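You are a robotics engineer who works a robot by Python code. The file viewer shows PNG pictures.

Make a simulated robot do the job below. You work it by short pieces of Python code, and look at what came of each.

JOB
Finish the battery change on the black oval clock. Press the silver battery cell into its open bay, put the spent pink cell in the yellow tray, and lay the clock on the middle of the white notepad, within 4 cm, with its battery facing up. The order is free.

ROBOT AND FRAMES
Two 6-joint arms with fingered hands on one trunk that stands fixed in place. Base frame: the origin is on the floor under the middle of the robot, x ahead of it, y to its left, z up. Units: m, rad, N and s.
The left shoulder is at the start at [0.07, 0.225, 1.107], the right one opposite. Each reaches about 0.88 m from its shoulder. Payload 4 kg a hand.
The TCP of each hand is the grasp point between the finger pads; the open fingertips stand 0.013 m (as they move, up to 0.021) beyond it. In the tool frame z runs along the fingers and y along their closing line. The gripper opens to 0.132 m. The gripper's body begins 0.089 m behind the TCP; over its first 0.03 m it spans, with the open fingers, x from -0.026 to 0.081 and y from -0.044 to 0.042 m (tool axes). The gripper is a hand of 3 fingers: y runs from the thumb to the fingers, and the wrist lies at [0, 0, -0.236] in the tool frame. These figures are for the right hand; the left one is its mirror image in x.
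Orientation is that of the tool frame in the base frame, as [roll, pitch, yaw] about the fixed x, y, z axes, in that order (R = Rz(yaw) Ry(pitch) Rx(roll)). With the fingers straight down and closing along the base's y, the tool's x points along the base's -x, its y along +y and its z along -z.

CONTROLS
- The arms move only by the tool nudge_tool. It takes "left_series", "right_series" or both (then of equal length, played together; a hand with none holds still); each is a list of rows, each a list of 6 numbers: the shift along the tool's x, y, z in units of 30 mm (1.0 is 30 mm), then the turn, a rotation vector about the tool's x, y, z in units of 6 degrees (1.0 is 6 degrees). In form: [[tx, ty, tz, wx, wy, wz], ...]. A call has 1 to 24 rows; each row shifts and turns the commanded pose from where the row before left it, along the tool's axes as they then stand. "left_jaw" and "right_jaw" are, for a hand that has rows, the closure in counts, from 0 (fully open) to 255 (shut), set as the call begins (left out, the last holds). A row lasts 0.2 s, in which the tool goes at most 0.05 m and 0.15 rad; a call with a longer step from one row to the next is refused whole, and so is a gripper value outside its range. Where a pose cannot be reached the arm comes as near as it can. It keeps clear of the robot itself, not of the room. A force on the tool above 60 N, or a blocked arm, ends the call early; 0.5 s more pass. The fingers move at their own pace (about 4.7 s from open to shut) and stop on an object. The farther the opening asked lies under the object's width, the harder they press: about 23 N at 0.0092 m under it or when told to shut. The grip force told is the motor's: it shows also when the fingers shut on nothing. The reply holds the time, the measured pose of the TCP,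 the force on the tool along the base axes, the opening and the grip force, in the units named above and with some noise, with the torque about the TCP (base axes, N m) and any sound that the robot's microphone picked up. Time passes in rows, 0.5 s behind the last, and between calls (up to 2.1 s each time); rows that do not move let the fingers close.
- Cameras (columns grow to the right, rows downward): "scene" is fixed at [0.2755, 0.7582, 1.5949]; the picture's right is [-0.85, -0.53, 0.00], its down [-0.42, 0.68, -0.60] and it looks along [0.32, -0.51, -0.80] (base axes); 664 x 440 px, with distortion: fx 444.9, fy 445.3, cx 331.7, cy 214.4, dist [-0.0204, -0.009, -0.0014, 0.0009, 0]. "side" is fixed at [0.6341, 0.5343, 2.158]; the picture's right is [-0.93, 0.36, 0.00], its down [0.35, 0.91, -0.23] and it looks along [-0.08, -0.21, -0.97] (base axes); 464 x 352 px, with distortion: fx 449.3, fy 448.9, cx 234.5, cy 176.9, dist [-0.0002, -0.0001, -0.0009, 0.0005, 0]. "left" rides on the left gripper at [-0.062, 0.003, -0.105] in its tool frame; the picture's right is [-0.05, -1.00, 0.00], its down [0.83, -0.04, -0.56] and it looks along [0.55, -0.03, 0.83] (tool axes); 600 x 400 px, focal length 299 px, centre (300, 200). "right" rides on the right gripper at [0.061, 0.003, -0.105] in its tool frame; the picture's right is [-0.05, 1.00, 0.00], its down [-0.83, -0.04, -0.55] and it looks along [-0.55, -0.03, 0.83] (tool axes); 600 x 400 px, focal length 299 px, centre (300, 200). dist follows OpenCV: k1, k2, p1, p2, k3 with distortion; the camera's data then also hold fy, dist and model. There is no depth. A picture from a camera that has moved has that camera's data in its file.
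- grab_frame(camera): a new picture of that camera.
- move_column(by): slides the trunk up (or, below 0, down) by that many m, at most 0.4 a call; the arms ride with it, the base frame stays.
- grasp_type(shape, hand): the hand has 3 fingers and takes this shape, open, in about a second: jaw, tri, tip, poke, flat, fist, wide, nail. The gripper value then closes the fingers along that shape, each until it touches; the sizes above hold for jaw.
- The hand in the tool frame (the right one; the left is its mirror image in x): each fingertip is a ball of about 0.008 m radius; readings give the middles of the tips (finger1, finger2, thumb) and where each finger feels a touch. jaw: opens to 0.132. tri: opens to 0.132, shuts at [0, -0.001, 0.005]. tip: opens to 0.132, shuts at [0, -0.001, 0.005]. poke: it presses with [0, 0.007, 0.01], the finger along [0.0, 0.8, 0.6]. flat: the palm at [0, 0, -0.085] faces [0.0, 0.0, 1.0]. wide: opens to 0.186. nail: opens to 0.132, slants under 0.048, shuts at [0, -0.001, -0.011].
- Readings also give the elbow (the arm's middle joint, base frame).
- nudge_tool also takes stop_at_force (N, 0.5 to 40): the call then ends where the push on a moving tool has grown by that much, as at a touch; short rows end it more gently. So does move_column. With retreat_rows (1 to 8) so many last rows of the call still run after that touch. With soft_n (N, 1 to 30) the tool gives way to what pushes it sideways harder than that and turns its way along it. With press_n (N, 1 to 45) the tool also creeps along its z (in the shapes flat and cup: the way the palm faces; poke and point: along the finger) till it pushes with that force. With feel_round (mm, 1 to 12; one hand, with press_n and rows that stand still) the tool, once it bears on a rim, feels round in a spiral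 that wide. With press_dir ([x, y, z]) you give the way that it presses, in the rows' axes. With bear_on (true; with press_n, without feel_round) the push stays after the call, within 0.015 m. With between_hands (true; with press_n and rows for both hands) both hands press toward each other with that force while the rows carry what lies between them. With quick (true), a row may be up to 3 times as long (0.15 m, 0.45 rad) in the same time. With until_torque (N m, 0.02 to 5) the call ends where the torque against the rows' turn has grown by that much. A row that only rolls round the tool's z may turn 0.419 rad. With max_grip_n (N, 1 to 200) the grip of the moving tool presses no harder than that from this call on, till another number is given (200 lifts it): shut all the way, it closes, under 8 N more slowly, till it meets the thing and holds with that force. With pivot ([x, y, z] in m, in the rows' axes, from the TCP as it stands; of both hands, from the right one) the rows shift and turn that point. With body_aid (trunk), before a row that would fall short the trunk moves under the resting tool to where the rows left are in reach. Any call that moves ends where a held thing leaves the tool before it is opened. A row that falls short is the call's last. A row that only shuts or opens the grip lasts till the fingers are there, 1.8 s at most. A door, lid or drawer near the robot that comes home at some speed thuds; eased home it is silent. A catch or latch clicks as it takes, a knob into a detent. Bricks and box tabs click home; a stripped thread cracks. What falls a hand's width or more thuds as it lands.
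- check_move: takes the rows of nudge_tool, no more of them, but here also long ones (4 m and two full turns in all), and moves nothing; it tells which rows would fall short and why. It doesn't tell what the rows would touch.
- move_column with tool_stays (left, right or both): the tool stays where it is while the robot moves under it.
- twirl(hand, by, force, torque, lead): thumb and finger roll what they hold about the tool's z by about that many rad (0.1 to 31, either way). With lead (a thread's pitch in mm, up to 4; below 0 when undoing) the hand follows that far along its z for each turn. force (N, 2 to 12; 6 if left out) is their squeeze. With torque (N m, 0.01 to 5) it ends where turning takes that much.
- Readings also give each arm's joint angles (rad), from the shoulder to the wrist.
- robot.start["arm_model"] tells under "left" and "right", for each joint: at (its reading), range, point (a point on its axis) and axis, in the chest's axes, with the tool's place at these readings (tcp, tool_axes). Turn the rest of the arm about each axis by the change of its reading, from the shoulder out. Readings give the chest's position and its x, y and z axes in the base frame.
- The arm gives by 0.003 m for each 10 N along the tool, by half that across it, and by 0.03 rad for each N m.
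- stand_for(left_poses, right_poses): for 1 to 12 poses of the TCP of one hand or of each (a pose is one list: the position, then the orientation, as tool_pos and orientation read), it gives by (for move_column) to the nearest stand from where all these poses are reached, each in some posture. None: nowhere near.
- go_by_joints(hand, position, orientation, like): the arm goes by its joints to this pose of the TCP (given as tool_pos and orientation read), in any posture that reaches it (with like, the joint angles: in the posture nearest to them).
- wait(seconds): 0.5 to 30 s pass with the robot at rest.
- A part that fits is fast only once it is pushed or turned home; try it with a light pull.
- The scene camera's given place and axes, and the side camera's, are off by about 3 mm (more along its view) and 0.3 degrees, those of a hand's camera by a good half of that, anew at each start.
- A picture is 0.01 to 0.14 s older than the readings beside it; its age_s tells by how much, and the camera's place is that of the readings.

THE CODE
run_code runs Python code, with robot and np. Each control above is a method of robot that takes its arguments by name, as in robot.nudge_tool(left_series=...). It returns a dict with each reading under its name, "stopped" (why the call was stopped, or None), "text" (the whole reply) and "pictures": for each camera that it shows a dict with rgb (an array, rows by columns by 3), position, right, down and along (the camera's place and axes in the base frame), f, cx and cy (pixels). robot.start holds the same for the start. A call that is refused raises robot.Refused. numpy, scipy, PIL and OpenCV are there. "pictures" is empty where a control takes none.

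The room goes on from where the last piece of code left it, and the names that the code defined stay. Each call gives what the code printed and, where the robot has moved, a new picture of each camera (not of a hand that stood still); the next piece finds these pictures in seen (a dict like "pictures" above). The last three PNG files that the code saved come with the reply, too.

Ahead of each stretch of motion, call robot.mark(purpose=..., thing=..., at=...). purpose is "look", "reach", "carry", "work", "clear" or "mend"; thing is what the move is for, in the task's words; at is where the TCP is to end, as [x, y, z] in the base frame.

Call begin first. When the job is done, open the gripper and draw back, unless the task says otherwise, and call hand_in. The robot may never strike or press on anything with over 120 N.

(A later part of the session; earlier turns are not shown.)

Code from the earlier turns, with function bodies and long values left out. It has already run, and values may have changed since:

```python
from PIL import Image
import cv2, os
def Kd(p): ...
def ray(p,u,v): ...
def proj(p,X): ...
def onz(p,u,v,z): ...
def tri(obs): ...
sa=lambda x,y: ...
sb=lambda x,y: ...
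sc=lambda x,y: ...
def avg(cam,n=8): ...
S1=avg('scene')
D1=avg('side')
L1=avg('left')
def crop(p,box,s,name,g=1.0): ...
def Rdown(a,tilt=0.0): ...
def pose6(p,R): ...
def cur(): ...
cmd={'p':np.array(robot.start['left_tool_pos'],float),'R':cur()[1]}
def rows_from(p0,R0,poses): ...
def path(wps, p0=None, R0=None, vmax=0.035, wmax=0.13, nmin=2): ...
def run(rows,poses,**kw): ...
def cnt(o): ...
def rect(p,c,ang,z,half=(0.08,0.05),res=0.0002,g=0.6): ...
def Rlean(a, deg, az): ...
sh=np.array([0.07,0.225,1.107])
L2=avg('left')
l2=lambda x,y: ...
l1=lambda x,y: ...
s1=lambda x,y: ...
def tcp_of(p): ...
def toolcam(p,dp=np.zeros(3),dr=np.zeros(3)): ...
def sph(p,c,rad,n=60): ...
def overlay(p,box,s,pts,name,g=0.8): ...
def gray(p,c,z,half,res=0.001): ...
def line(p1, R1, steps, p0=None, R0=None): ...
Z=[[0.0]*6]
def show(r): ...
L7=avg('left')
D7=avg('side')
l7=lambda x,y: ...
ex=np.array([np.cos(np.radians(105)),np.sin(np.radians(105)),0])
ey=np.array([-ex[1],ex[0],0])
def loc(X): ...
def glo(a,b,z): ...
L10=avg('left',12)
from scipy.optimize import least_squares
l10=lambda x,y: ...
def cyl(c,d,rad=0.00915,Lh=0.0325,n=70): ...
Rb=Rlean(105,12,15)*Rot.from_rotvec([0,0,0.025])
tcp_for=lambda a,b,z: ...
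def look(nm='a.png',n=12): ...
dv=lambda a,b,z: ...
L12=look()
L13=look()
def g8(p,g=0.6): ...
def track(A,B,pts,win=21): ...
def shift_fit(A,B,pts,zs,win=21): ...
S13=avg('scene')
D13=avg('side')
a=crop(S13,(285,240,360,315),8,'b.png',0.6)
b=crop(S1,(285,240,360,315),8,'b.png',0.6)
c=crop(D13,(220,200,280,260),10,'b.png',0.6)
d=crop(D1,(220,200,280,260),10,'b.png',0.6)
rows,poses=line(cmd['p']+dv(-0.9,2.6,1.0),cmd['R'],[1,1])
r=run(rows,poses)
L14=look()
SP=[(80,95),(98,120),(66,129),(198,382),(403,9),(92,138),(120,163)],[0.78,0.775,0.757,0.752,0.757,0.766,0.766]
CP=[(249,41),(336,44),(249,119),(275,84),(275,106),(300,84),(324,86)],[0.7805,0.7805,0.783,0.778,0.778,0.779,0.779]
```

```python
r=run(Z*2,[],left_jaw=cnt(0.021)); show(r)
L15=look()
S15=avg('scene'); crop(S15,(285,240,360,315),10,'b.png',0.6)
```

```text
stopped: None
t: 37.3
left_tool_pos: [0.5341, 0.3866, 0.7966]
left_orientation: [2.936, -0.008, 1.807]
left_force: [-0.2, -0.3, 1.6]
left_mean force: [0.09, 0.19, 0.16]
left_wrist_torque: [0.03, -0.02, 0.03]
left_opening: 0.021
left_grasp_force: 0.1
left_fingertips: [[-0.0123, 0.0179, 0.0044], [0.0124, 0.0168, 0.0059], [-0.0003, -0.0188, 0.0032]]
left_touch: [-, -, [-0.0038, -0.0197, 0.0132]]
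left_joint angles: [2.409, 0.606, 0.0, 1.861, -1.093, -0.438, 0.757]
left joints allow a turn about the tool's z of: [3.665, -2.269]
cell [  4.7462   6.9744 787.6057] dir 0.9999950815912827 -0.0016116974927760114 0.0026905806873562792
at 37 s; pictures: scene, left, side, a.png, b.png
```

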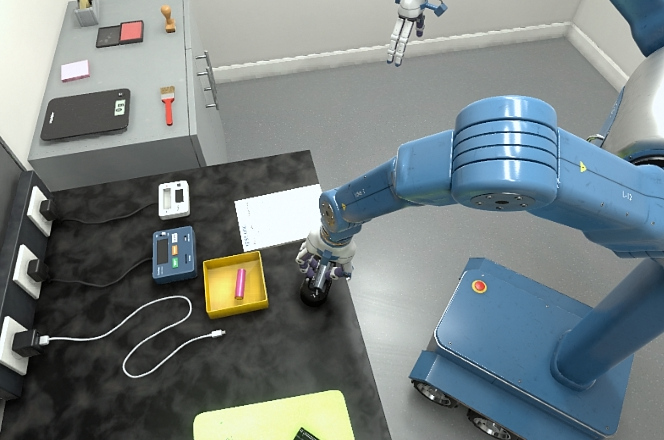

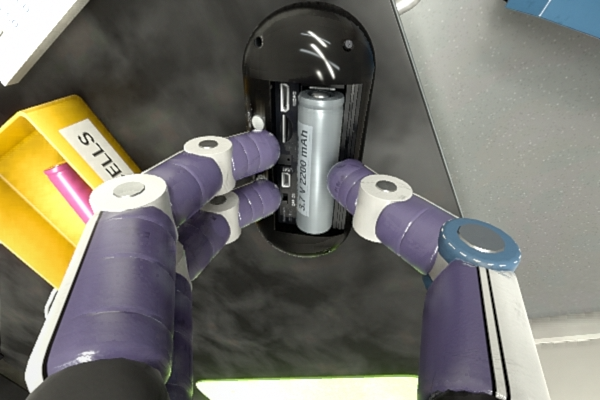

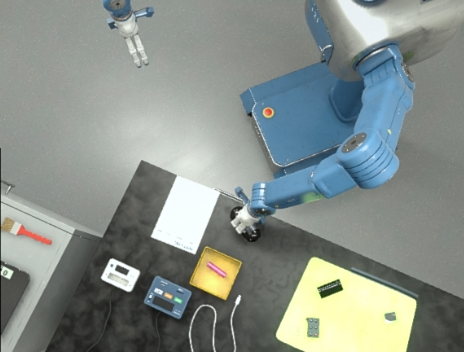

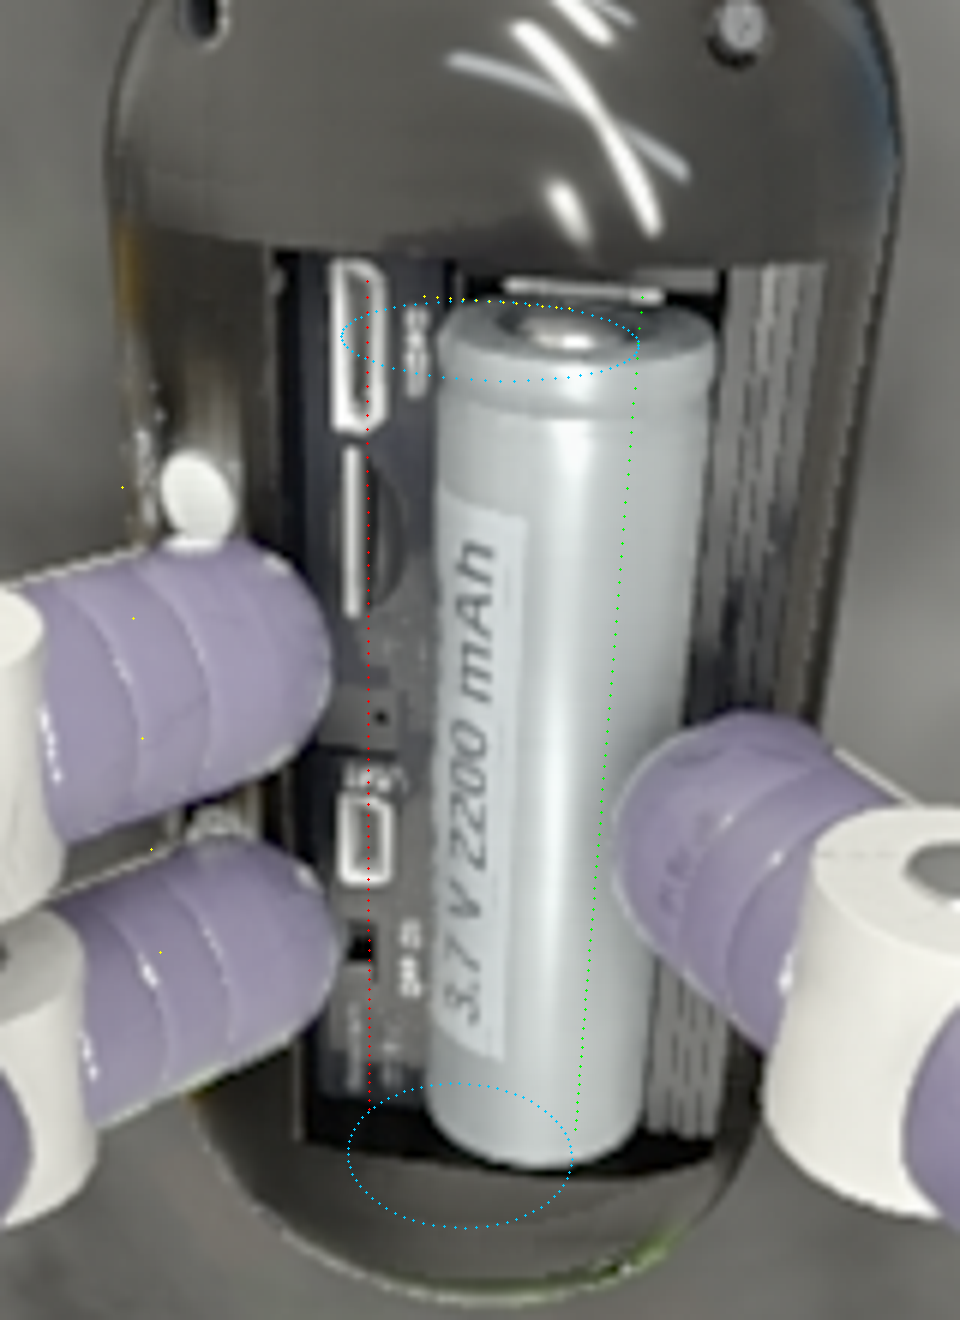

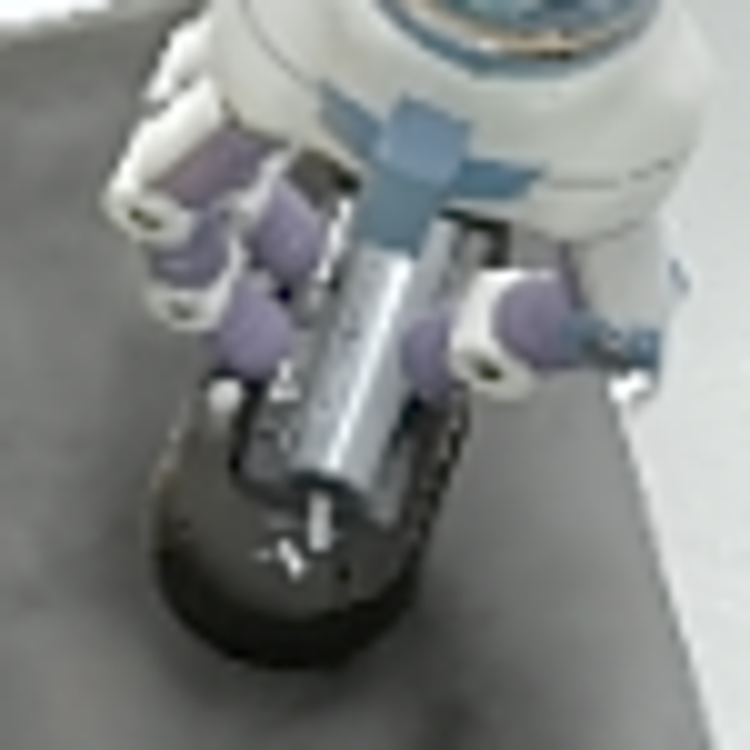

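```python
# clock model points (a,b,z in mm, in the clock's first place), from picture L12
CM=np.array([loc(onz(L12,u,v,z)) for (u,v),z in zip(*CP)])
print(CM)
sf,res=shift_fit(L12,L15,*CP,11); print('clock',sf,res)
def fit_cell(L,box,s,nearL,nearR,farL,farR,nearC,farEnd,x0):
    cv=lambda q:np.array([box[0]+(q[0]+.5)/s-.5,box[1]+(q[1]+.5)/s-.5])
    def f(x):
        c=glo(*x[:3]); d=ex+x[3]*ey+np.array([0,0,x[4]]); d/=np.linalg.norm(d); out=[]
        for q in (nearL,nearR,farL,farR):
            o,rr=ray(L,*cv(q)); n=np.cross(rr,d); n/=np.linalg.norm(n); out.append((abs((c-o)@n)-0.00915)*2500)
        out.append(proj(L,c-0.0325*d)[0,1]-cv(nearC)[1])
        out.append(proj(L,cyl(c,d,0.0087,0.0322)[1])[:,1].max()-cv(farEnd)[1])
        out.append(x[4]*20)
        return out
    sol=least_squares(f,x0,x_scale=[1,1,1,.01,.01]); return sol.x,np.round(sol.fun,2)
print(fit_cell(L14,(225,40),6,(341,375),(640,382),(347,1140),(577,1140),(491,342),(462,1219),[5,7,787,0,0]))
print(fit_cell(L15,(225,40),6,(438,365),(716,372),(427,1090),(646,1090),(578,334),(535,1166),[5,11,779,0,0]))
p15,R15=tcp_of(L15); print(loc(p15),loc(cmd['p']))
```

```text
[[-43.1912 -18.4572 780.5   ]
 [-43.6804  14.6018 780.5   ]
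 [-13.696  -19.7903 783.    ]
 [-27.6729  -9.319  778.    ]
 [-18.6652  -9.5383 778.    ]
 [-28.6237   1.3542 779.    ]
 [-28.5347  11.0568 779.    ]]
clock [-0.3964  5.5067 -0.3474] [-0.1  0.1  0.7  0.6 -0.1 -0.1 -0.1 -0.2 -0.2 -0.2  0.1 -0.  -0.  -0. ]
(array([  4.7965,   8.0132, 788.1422,  -0.004 ,  -0.018 ]), array([ 0.13,  0.12,  0.44,  0.46, -0.13,  0.23, -0.36]))
(array([  6.2711,  11.5015, 778.517 ,   0.004 ,  -0.0141]), array([ 0.09,  0.08,  0.46,  0.49, -0.14,  0.23, -0.28]))
[  4.5832   7.1587 796.2521] [  3.8405   7.5415 795.8   ]
at 37 s; pictures: none, as the robot has not moved
```

```python
Ru=Rdown(105)
robot.mark(purpose="work",thing="silver battery cell",at=[float(x) for x in glo(5.8,30,796.5)])
rows,poses=path([(cmd['p']+dv(0,1.5,6),Rlean(104,10.5,15)),(glo(5.5,17,807),Rlean(104.5,5,15)),(glo(5.8,30,806),Ru)],vmax=0.008,wmax=0.06)
print(len(rows),robot.check_move(left_series=rows)['text'])
r=run(rows,poses); show(r)
L16=avg('left',12); p16,R16=tcp_of(L16); print(loc(p16),loc(r['left_tool_pos']))
crop(L16,(180,40,380,280),5,'a.png',0.6)
Image.fromarray(rect(L16,glo(0,0,0),105,0.7785,half=(0.065,0.04),res=0.0001)).save('b.png')
```

```text
6 every row is in reach
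left fingertips at the last pose, as now bent (base frame): [[0.533, 0.376, 0.801], [0.526, 0.399, 0.801], [0.494, 0.378, 0.802]]
stopped: None
t: 39.0
left_tool_pos: [0.5129, 0.3829, 0.8066]
left_orientation: [3.131, -0.002, 1.835]
left_force: [-0.5, -0.1, 0.1]
left_wrist_torque: [-0.01, 0.01, 0.0]
left_opening: 0.0206
left_grasp_force: 0.1
left_fingertips: [[-0.0123, 0.0179, 0.0044], [0.0118, 0.0197, 0.0061], [-0.0001, -0.0187, 0.0041]]
left_joint angles: [2.398, 0.569, 0.0, 1.766, -0.71, -0.642, 0.447]
left joints allow a turn about the tool's z of: [3.316, -2.618]
[  5.141   27.8109 805.5616] [  5.762   29.6179 806.6   ]
at 39 s; pictures: scene, left, side, a.png, b.png
```

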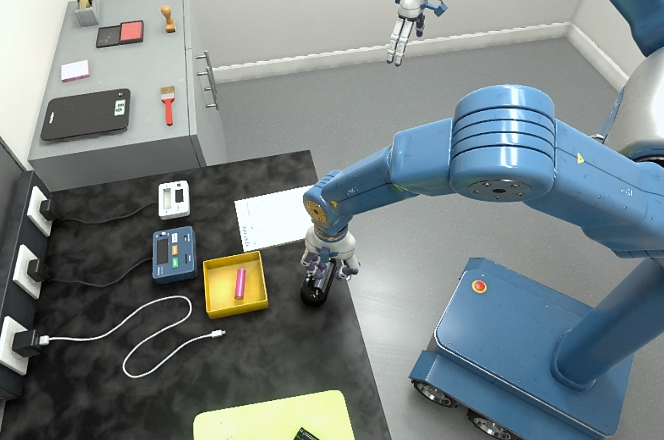

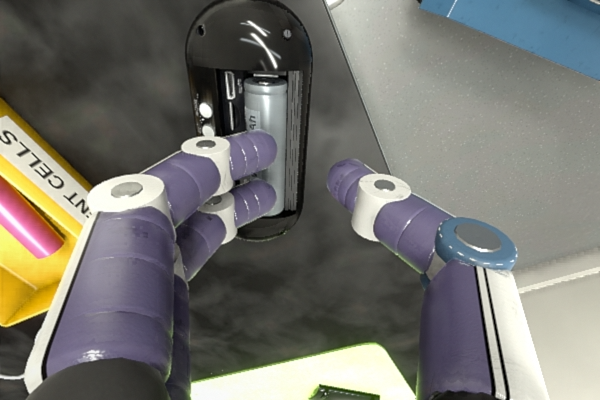

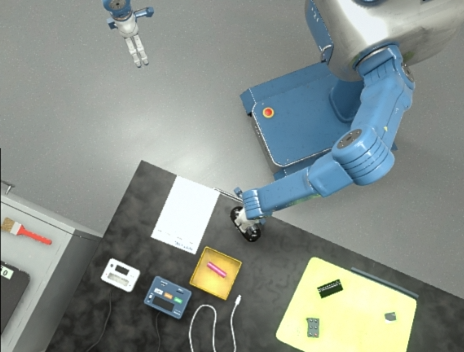

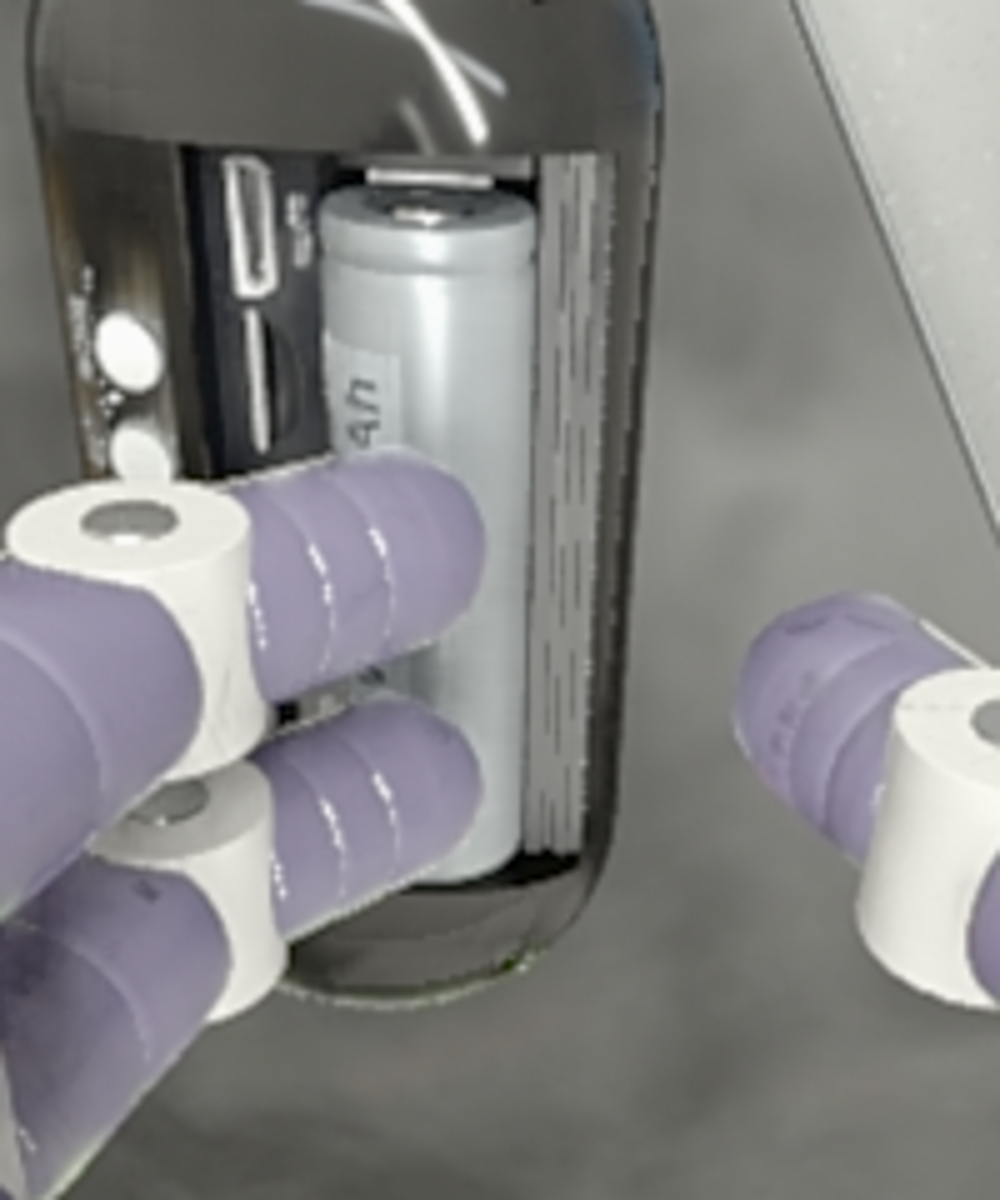

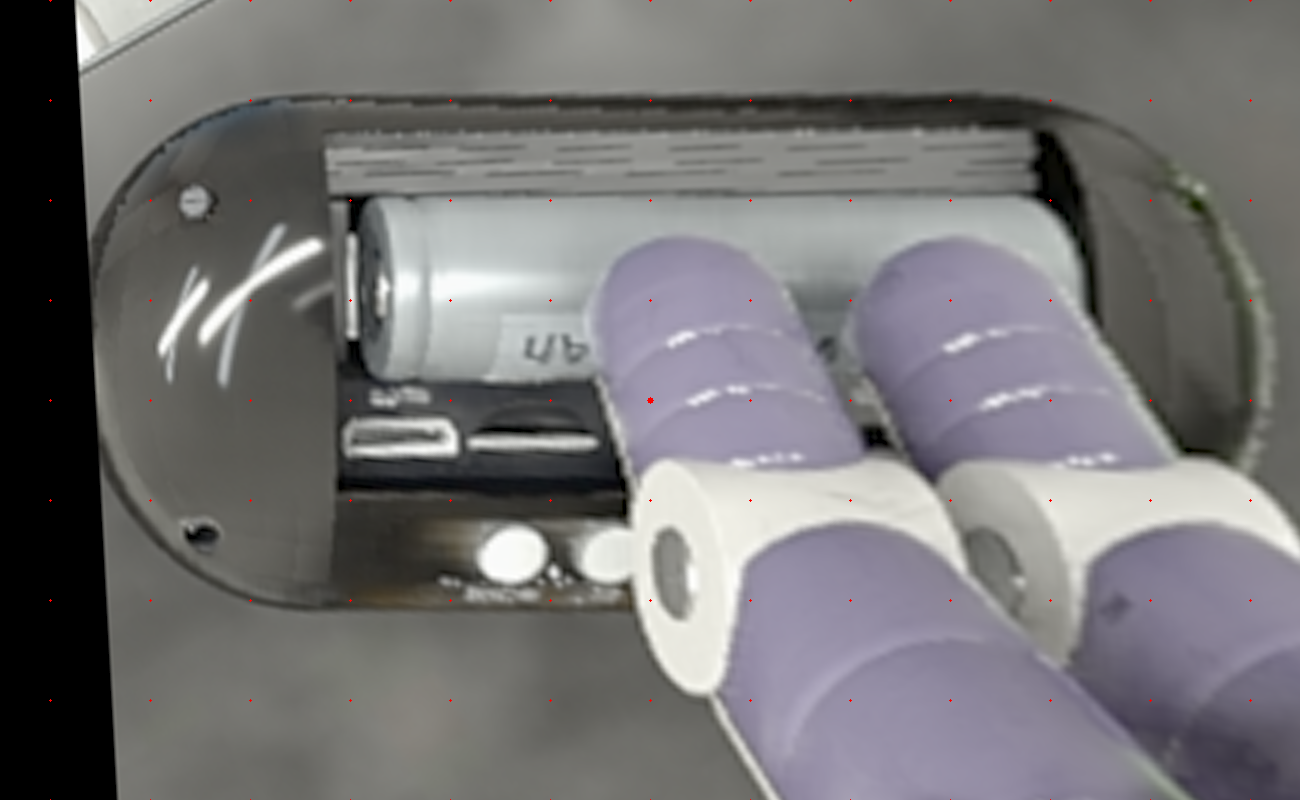

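```python
rows=[[0,-0.02,0.03,0,0,0]]+Z*7
r=run(rows,[],press_n=20); print(r['text'])
L17=avg('left',12); p17,R17=tcp_of(L17); print(loc(p17),loc(r['left_tool_pos']))
crop(L17,(180,40,380,280),5,'a.png',0.6)
Image.fromarray(rect(L17,glo(0,0,0),105,0.7785,half=(0.065,0.04),res=0.0001)).save('b.png')
S17=avg('scene'); crop(S17,(285,240,360,315),10,'c.png',0.6)
```

```text
t: 41.1
left_tool_pos: [0.5134, 0.3827, 0.791]
left_orientation: [3.119, -0.003, 1.831]
left_force: [-1.8, 0.8, 20.9]
left_mean force: [-0.83, -0.04, 12.4]
left_wrist_torque: [0.14, -0.39, 0.0]
left_opening: 0.0213
left_grasp_force: 0.0
left_shape: jaw
left_fingertips: [[-0.0123, 0.0179, 0.0044], [0.0125, 0.0181, 0.005], [-0.0001, -0.0187, 0.0041]]
left_touch: [[-0.012, 0.0198, 0.013], [0.0114, 0.0194, 0.0118], -]
left_joint angles: [2.354, 0.562, 0.0, 1.759, -0.717, -0.592, 0.45]
left_elbow: [0.2844, 0.3992, 1.2779]
right_tool_pos: [0.6576, -0.226, 0.9404]
right_orientation: [3.141, 0.0, 3.141]
right_force: [0.5, 0.6, 0.4]
right_mean force: [0.08, -0.06, -0.02]
right_wrist_torque: [-0.02, 0.04, -0.01]
right_opening: 0.1318
right_grasp_force: 0.0
right_shape: jaw
right_fingertips: [[0.0115, 0.0741, 0.0049], [-0.012, 0.0739, 0.0049], [-0.0002, -0.075, 0.0035]]
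right_joint angles: [2.271, 0.0, 0.0, 1.127, 0.0, -1.127, -1.571]
right_elbow: [0.3358, -0.2248, 1.2916]
left joints allow a turn about the tool's z of: [3.316, -2.618]
trunk travel left (down, up): [-0.64, 0.2]
chest position: [0.0187, -0.0016, 1.1069]
chest axes: [[0.9999, 0.0, -0.0167], [0.0, 1.0, 0.0015], [0.0167, -0.0015, 0.9999]]
heard: snap
[  5.0736  28.3663 790.6064] [  5.4394  29.1867 791.    ]
at 41 s; pictures: scene, left, side, a.png, b.png, c.png
```

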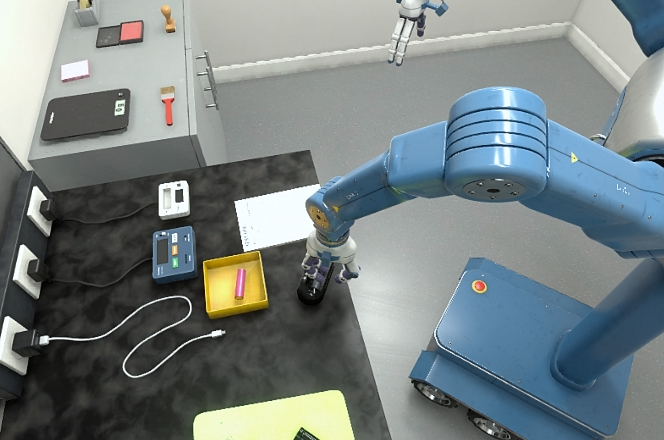

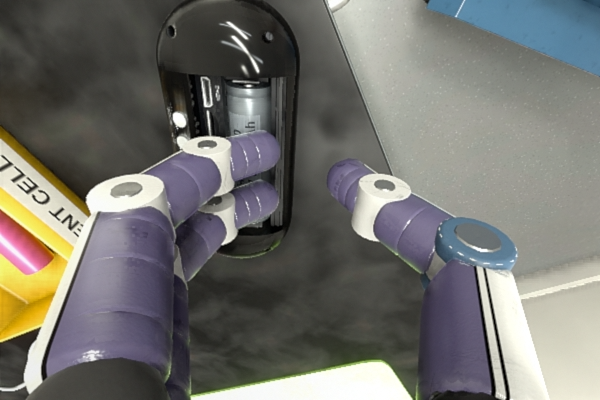

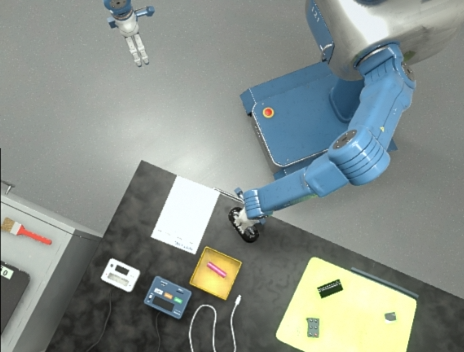

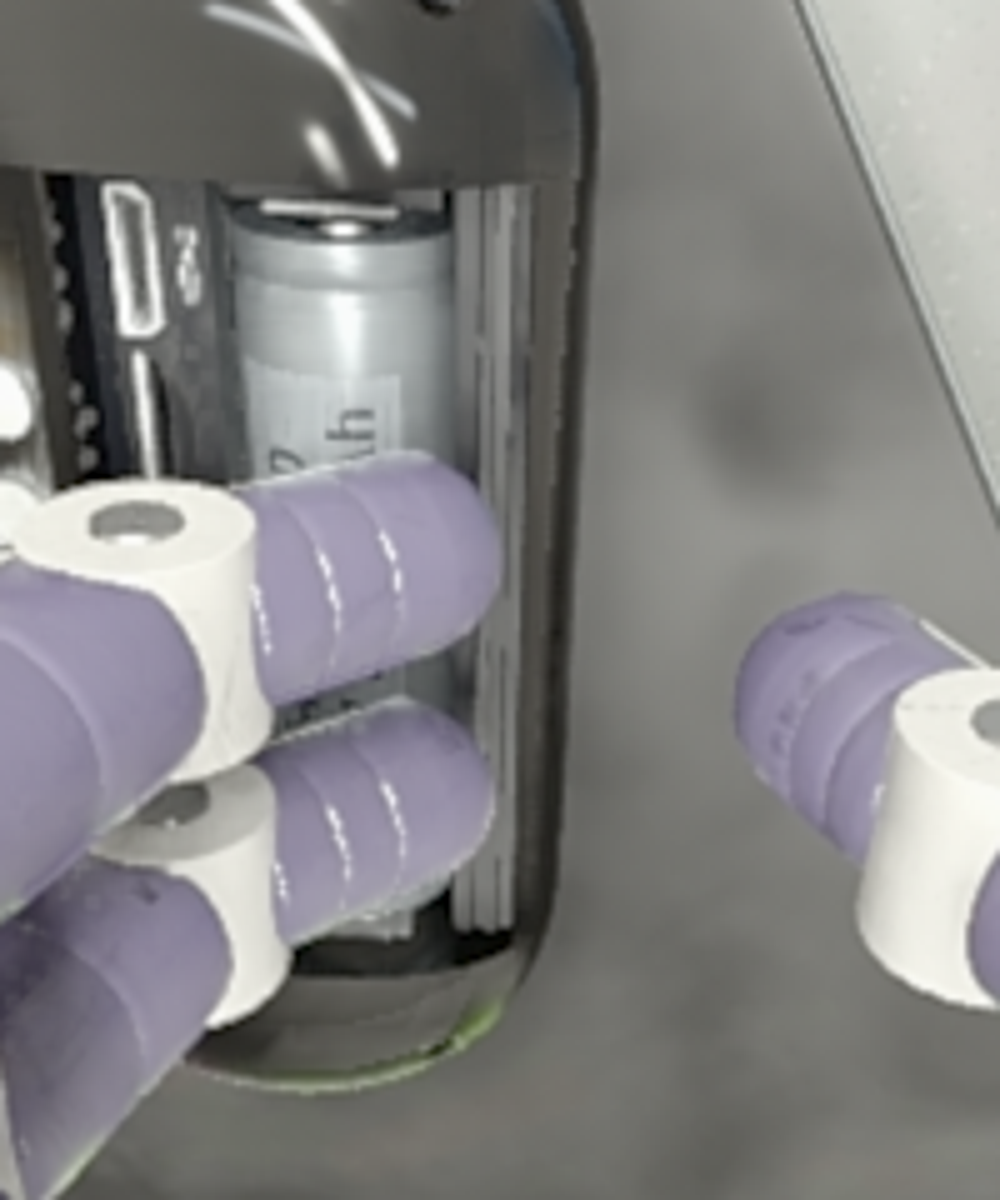

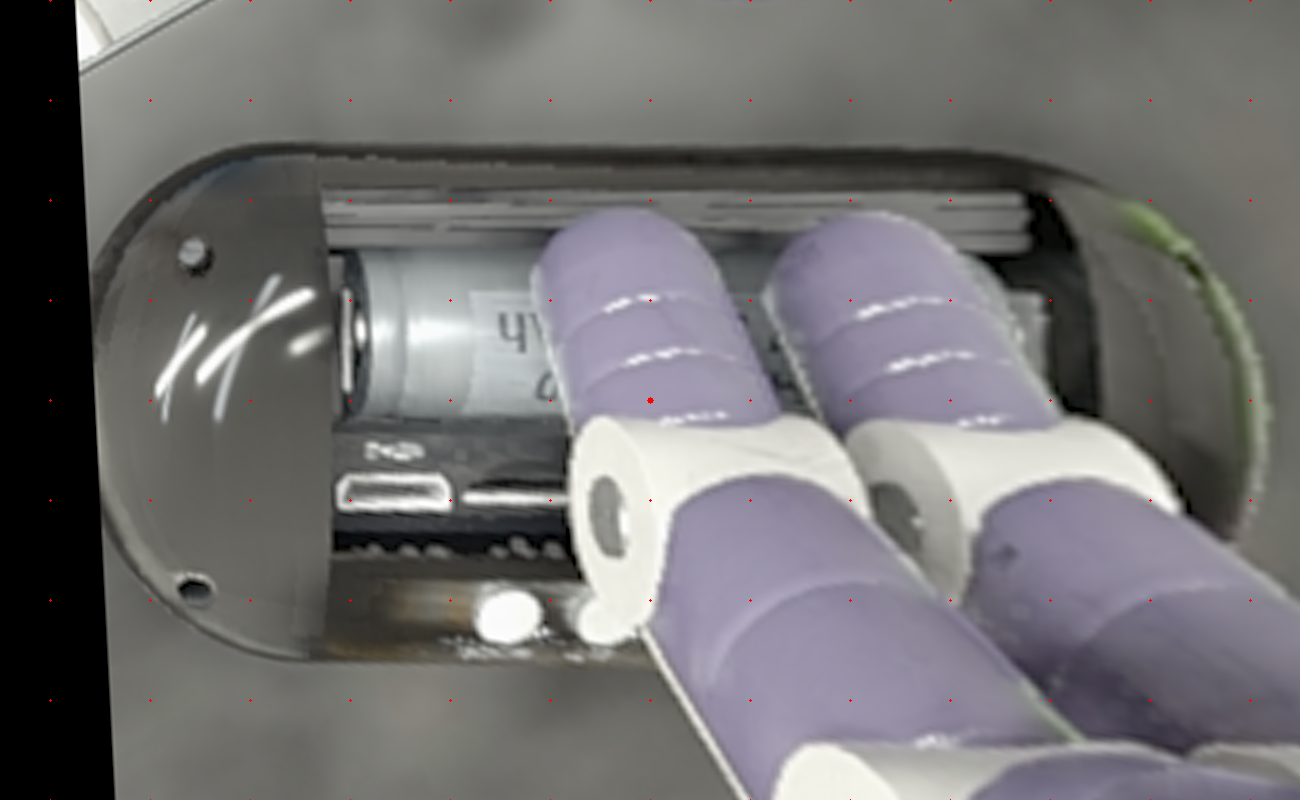

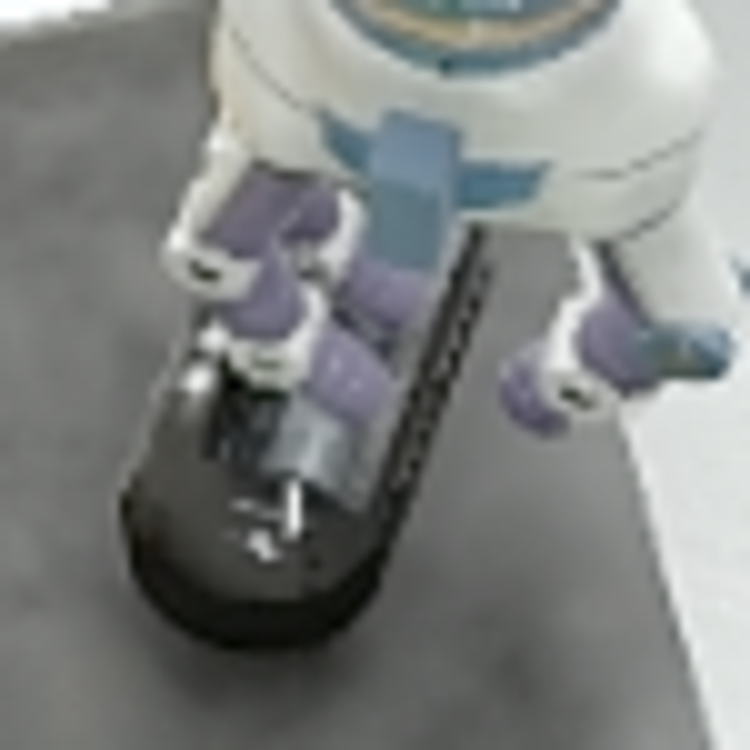

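```python
for n,o in {'barA':[l2(490,243),l1(438,203)],'barB':[l2(366,358),l1(252,240)]}.items():
    X,e=tri(o); print(n,np.round(loc(X),1),e)
for q in [l2(490,243),l2(366,358),l1(438,203),l1(252,240)]:
    print([np.round(loc(onz(*q,z)),1) for z in (0.758,0.763,0.768)])
# silhouettes of the long sides as lines in the (b,z) plane
def sil(p,a,b,z):
    X=glo(a,b,z); o=loc(p['position']); x=loc(X); k=(x[1]-o[1])/(x[2]-o[2]); return [round(x[1]+k*(zz-x[2]),1) for zz in (750,760,770,780)]
print('L2 -',sil(L2,0,-35.5,783),'L2 +',sil(L2,0,19.7,783)); print('L7 +',sil(L7,0,35.2,780),'L7 -',sil(L7,0,-25.3,780)); print('L10',sil(L10,10,25.2,777),sil(L10,10,-26.6,777)); print('L17',sil(L17,0,25.2,778.5),sil(L17,-20,-26,778.5))
ims=[rect(p,(0.7025,0.289),46.5,0.757,half=(0.14,0.10),res=0.0005,g=1.5) for p in (S1,D7,L1,L12)]
Image.fromarray(np.vstack([np.hstack(ims[:2]),np.hstack(ims[2:])])).save('a.png')
for a,deg in [(105,0),(105,2),(105,3),(105,4)]:
    for z in (0.776,0.81):
        p=np.array([0.700,0.290,z]); R=Rlean(a,deg,15)
        print(a,deg,z,round(np.linalg.norm(p+R.apply([0,0,-0.236])-sh),4),robot.check_move(left_series=rows_from(cmd['p'],cmd['R'],[(p,R)]))['text'].split('\n')[0][:120])
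```

```text
barA [ -6.7 -29.3 760.5] [0.0007, 0.0007]
barB [ 16.1 -30.4 764.1] [0.0004, 0.0004]
[array([ -6.3, -29.4, 758. ]), array([ -7. , -30.5, 763. ]), array([ -7.7, -31.6, 768. ])]
[array([ 17.6, -29.5, 758. ]), array([ 16.4, -30.5, 763. ]), array([ 15.3, -31.6, 768. ])]
[array([ -5.5, -27.9, 758. ]), array([ -8.1, -29.3, 763. ]), array([-10.8, -30.8, 768. ])]
[array([ 19.8, -28.2, 758. ]), array([ 16.8, -29.6, 763. ]), array([ 13.7, -31.1, 768. ])]
L2 - [np.float64(-28.4), np.float64(-30.6), np.float64(-32.7), np.float64(-34.9)] L2 + [np.float64(34.6), np.float64(30.1), np.float64(25.6), np.float64(21.1)]
L7 + [np.float64(23.3), np.float64(27.3), np.float64(31.2), np.float64(35.2)] L7 - [np.float64(-48.8), np.float64(-41.0), np.float64(-33.1), np.float64(-25.3)]
L10 [np.float64(26.1), np.float64(25.8), np.float64(25.4), np.float64(25.1)] [np.float64(-35.3), np.float64(-32.1), np.float64(-28.9), np.float64(-25.6)]
L17 [np.float64(24.5), np.float64(24.7), np.float64(25.0), np.float64(25.2)] [np.float64(-39.2), np.float64(-34.6), np.float64(-29.9), np.float64(-25.3)]
105 0 0.776 0.6404 every row is in reach
105 0 0.81 0.6363 every row is in reach
105 2 0.776 0.6324 every row is in reach
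105 2 0.81 0.6282 every row is in reach
105 3 0.776 0.6284 every row is in reach
105 3 0.81 0.6242 every row is in reach
105 4 0.776 0.6245 every row is in reach
105 4 0.81 0.6202 every row is in reach
at 41 s; pictures: scene, side, a.png
```

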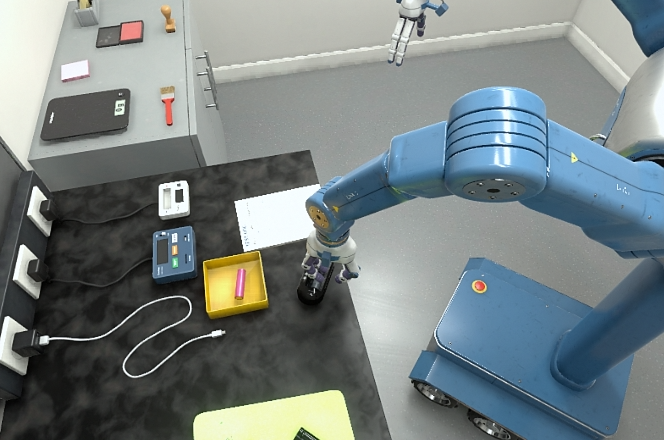

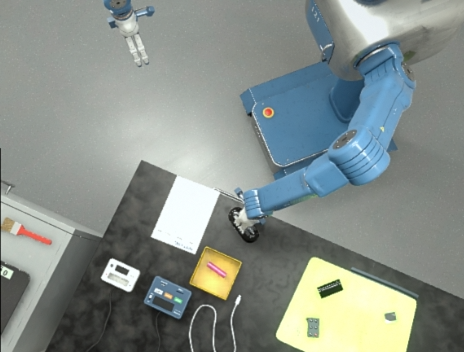

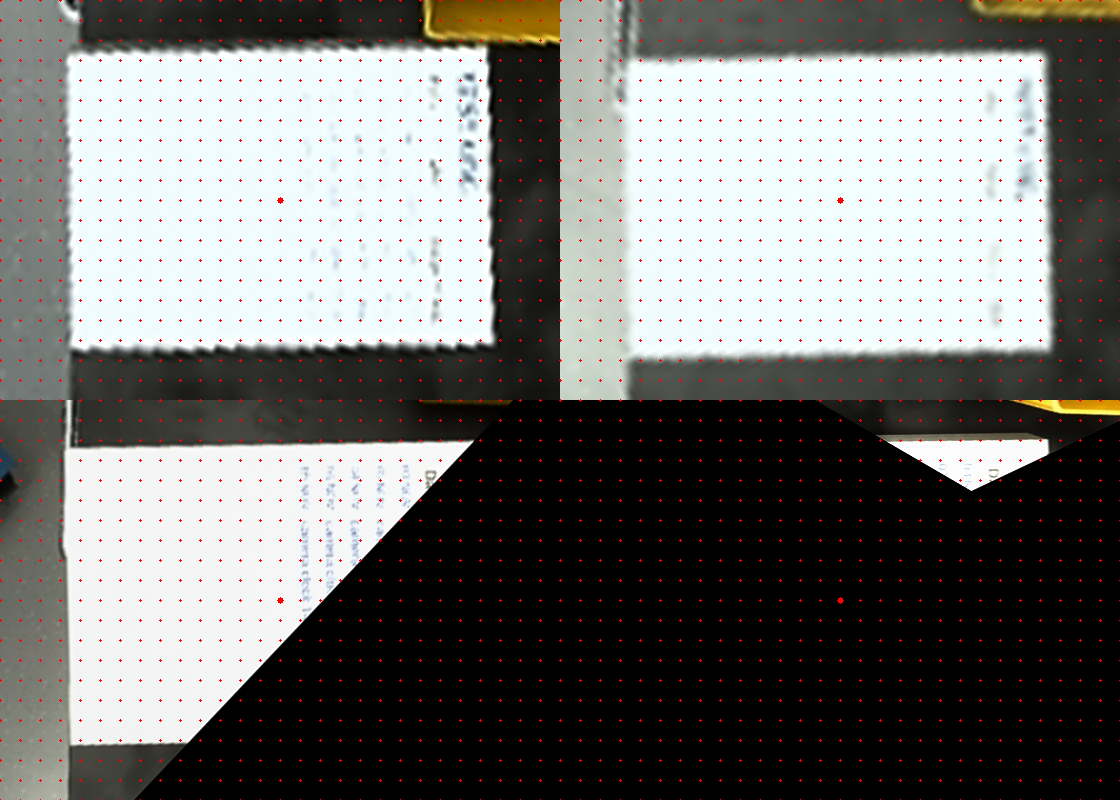

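```python
Rc=Rlean(105,2,15)
robot.mark(purpose="reach",thing="black oval clock",at=[float(x) for x in glo(4.5,-1.8,774.5)])
cmd['R']=Ru
p0=cmd['p'].copy()
wp=[(p0+dv(0,0,7),Ru),(p0+dv(0,-0.5,14),Ru),(p0+dv(0,-2.5,18),Ru)]
rr,pp=line(glo(4.5,-1.0,809),Rc,[3.5,4,4.5,4.5,4.5,4,2],p0=wp[-1][0],R0=Ru)
poses=wp+pp; rows=rows_from(p0,Ru,poses)
r=run(rows,poses,left_jaw=cnt(0.074)); show(r)
L18=avg('left',12); p18,R18=tcp_of(L18); print(loc(p18),loc(r['left_tool_pos']),R18.as_euler('xyz'),Rc.as_euler('xyz'))
crop(L18,(200,0,400,270),5,'a.png',0.6)
Image.fromarray(rect(L18,glo(0,0,0),105,0.7785,half=(0.07,0.04),res=0.0001)).save('b.png')
```

```text
stopped: None
t: 43.5
left_tool_pos: [0.5425, 0.389, 0.8011]
left_orientation: [3.095, -0.001, 1.83]
left_force: [0.5, -0.2, 0.0]
left_wrist_torque: [-0.01, 0.0, -0.01]
left_opening: 0.0756
left_grasp_force: 0.1
left_fingertips: [[-0.0121, 0.045, 0.0044], [0.0119, 0.0451, 0.0046], [0.0001, -0.0456, 0.0044]]
left_joint angles: [2.335, 0.527, 0.0, 1.669, -0.618, -0.618, 0.363]
left joints allow a turn about the tool's z of: [3.316, -2.618]
[  4.8571  -0.3126 800.0449] [  3.9931  -0.5523 801.1   ] [3.0944 0.0001 1.8307] [3.1067 0.     1.8326]
at 44 s; pictures: scene, left, side, a.png, b.png
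```

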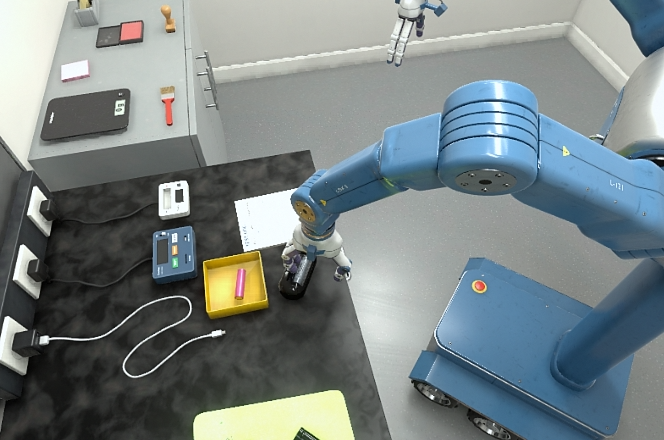

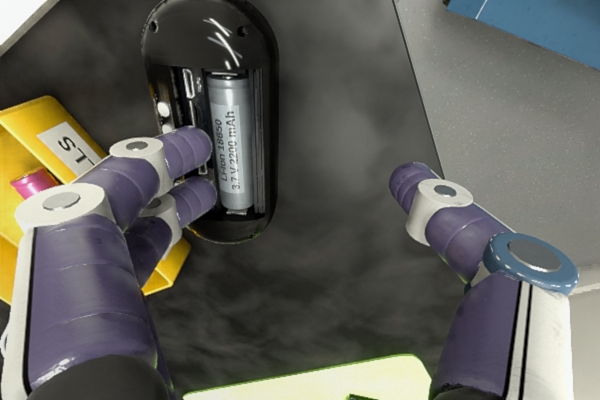

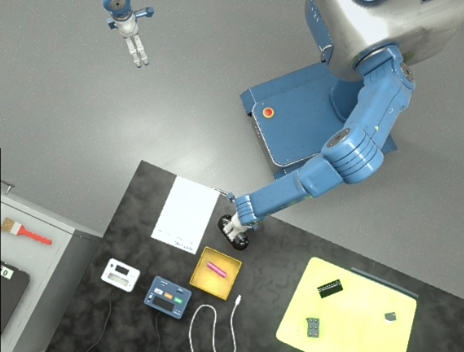

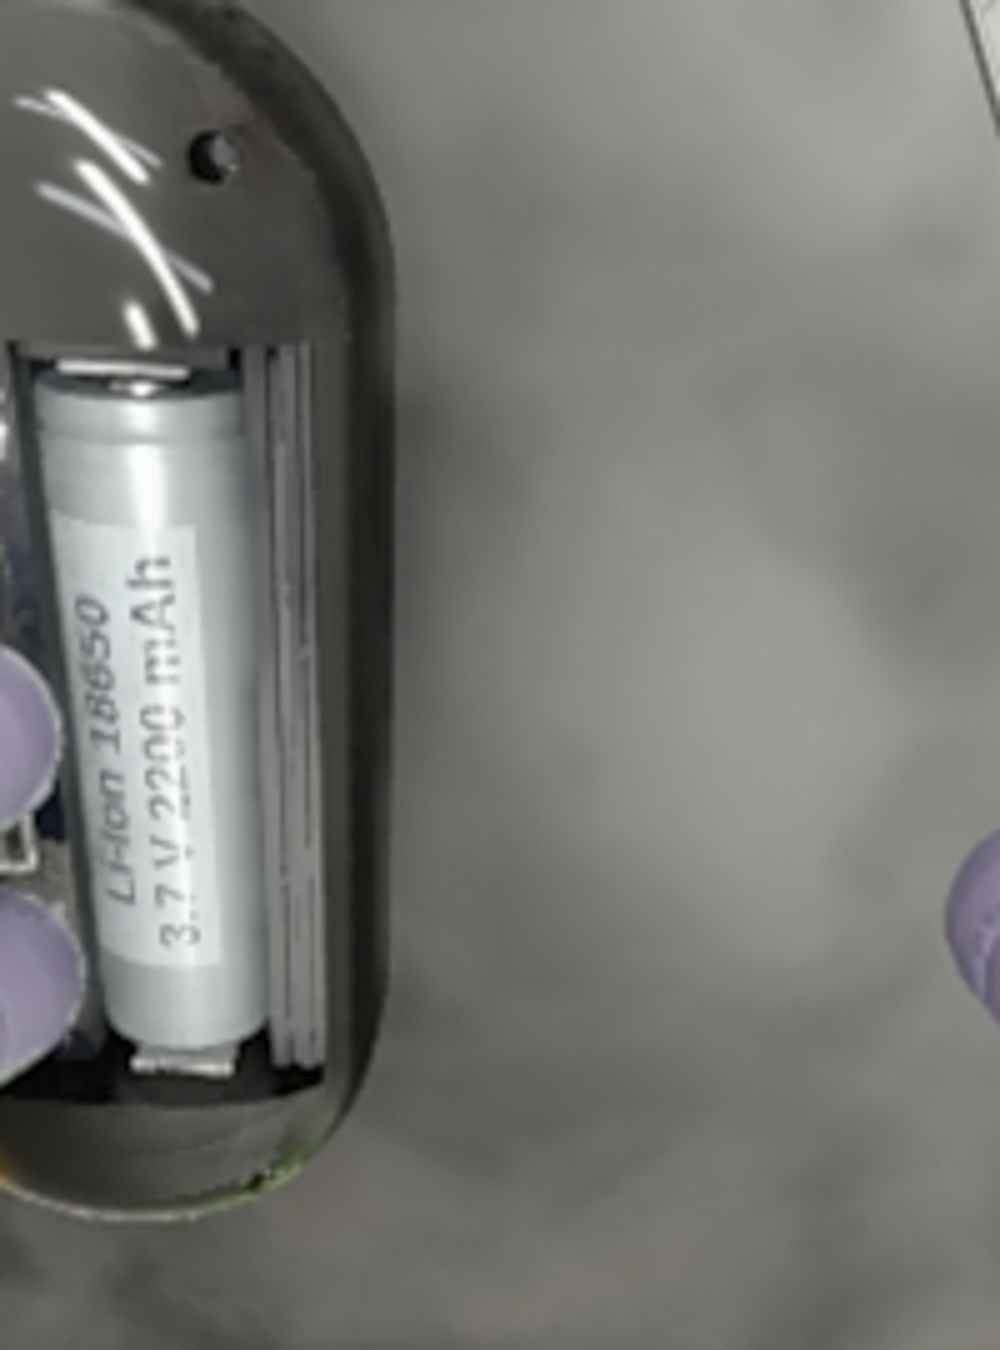

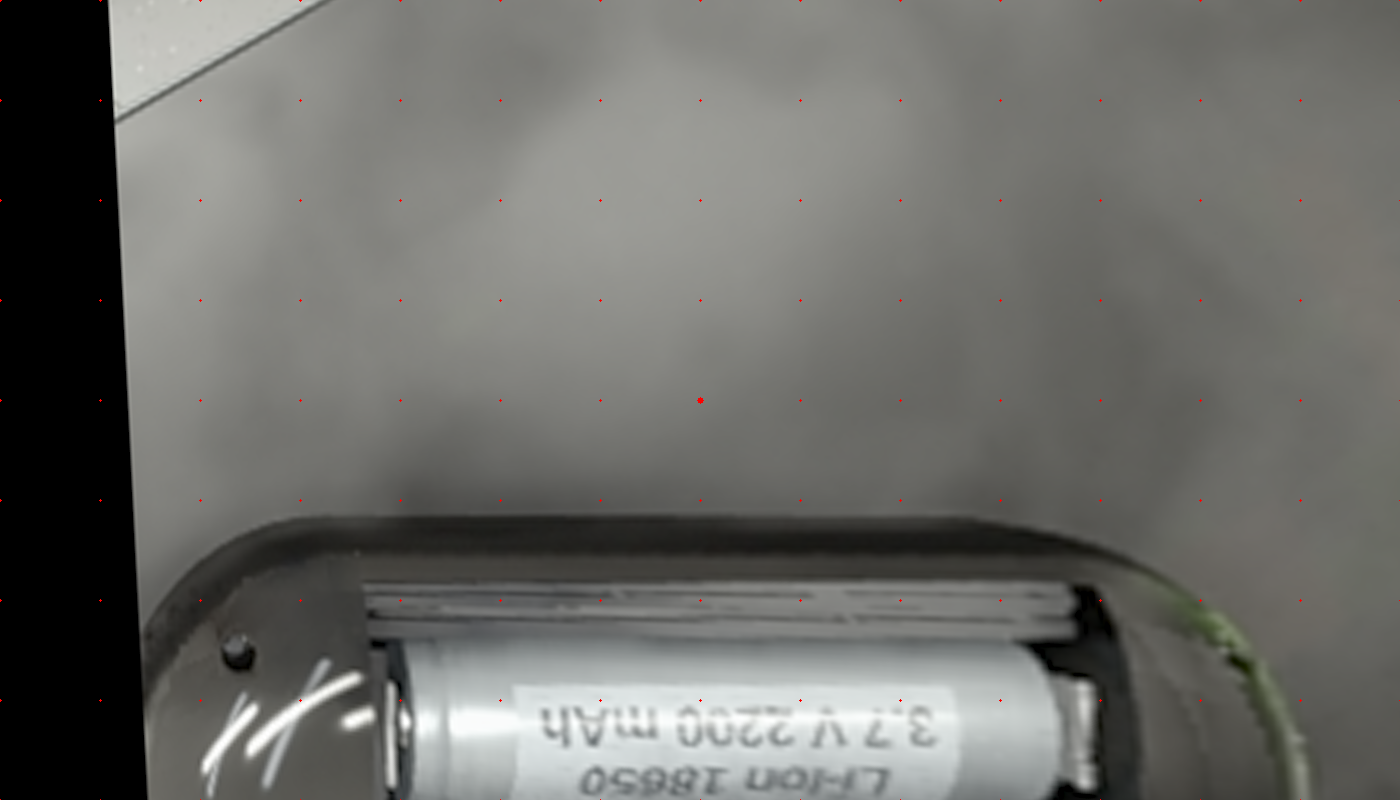

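```python
S18=avg('scene'); D18=avg('side')
print('tray shift px',track(S1,S18,[(202,261),(258,251),(266,299),(207,314)],11)-np.array([(202,261),(258,251),(266,299),(207,314)]))
for n,(u,v,z) in {'screwA':(154.5,28,0.7805),'screwB':(242,31,0.7805),'screwC':(251,236,0.7805),'plate':(224,73.3,0.779),'springplate':(236.3,212.5,0.779),'trayrim corner':(52,97,0.78),'trayrim2':(102,153,0.78)}.items(): print(n,np.round(loc(onz(L18,u,v,z)),1))
Image.fromarray(rect(L18,glo(0,-60,0),105,0.7785,half=(0.11,0.09),res=0.0002)).save('a.png')
Image.fromarray(rect(L2,glo(0,-60,0),105,0.78,half=(0.11,0.09),res=0.0002)).save('b.png')
crop(S18,(240,225,360,320),9,'c.png',0.6)
```

```text
tray shift px [[ 0.9638  0.1881]
 [ 1.1599 -0.1128]
 [ 1.0424  0.2484]
 [ 1.132   0.3214]]
screwA [-45.6 -57.4 780.5]
screwB [-46.4 -24.9 780.5]
screwC [ 52.2 -25.7 780.5]
plate [-31.  -33.3 779. ]
springplate [ 37.9 -33.2 779. ]
trayrim corner [ -17.4 -107.7  780. ]
trayrim2 [  7.5 -94.3 780. ]
at 44 s; pictures: a.png, b.png, c.png
```

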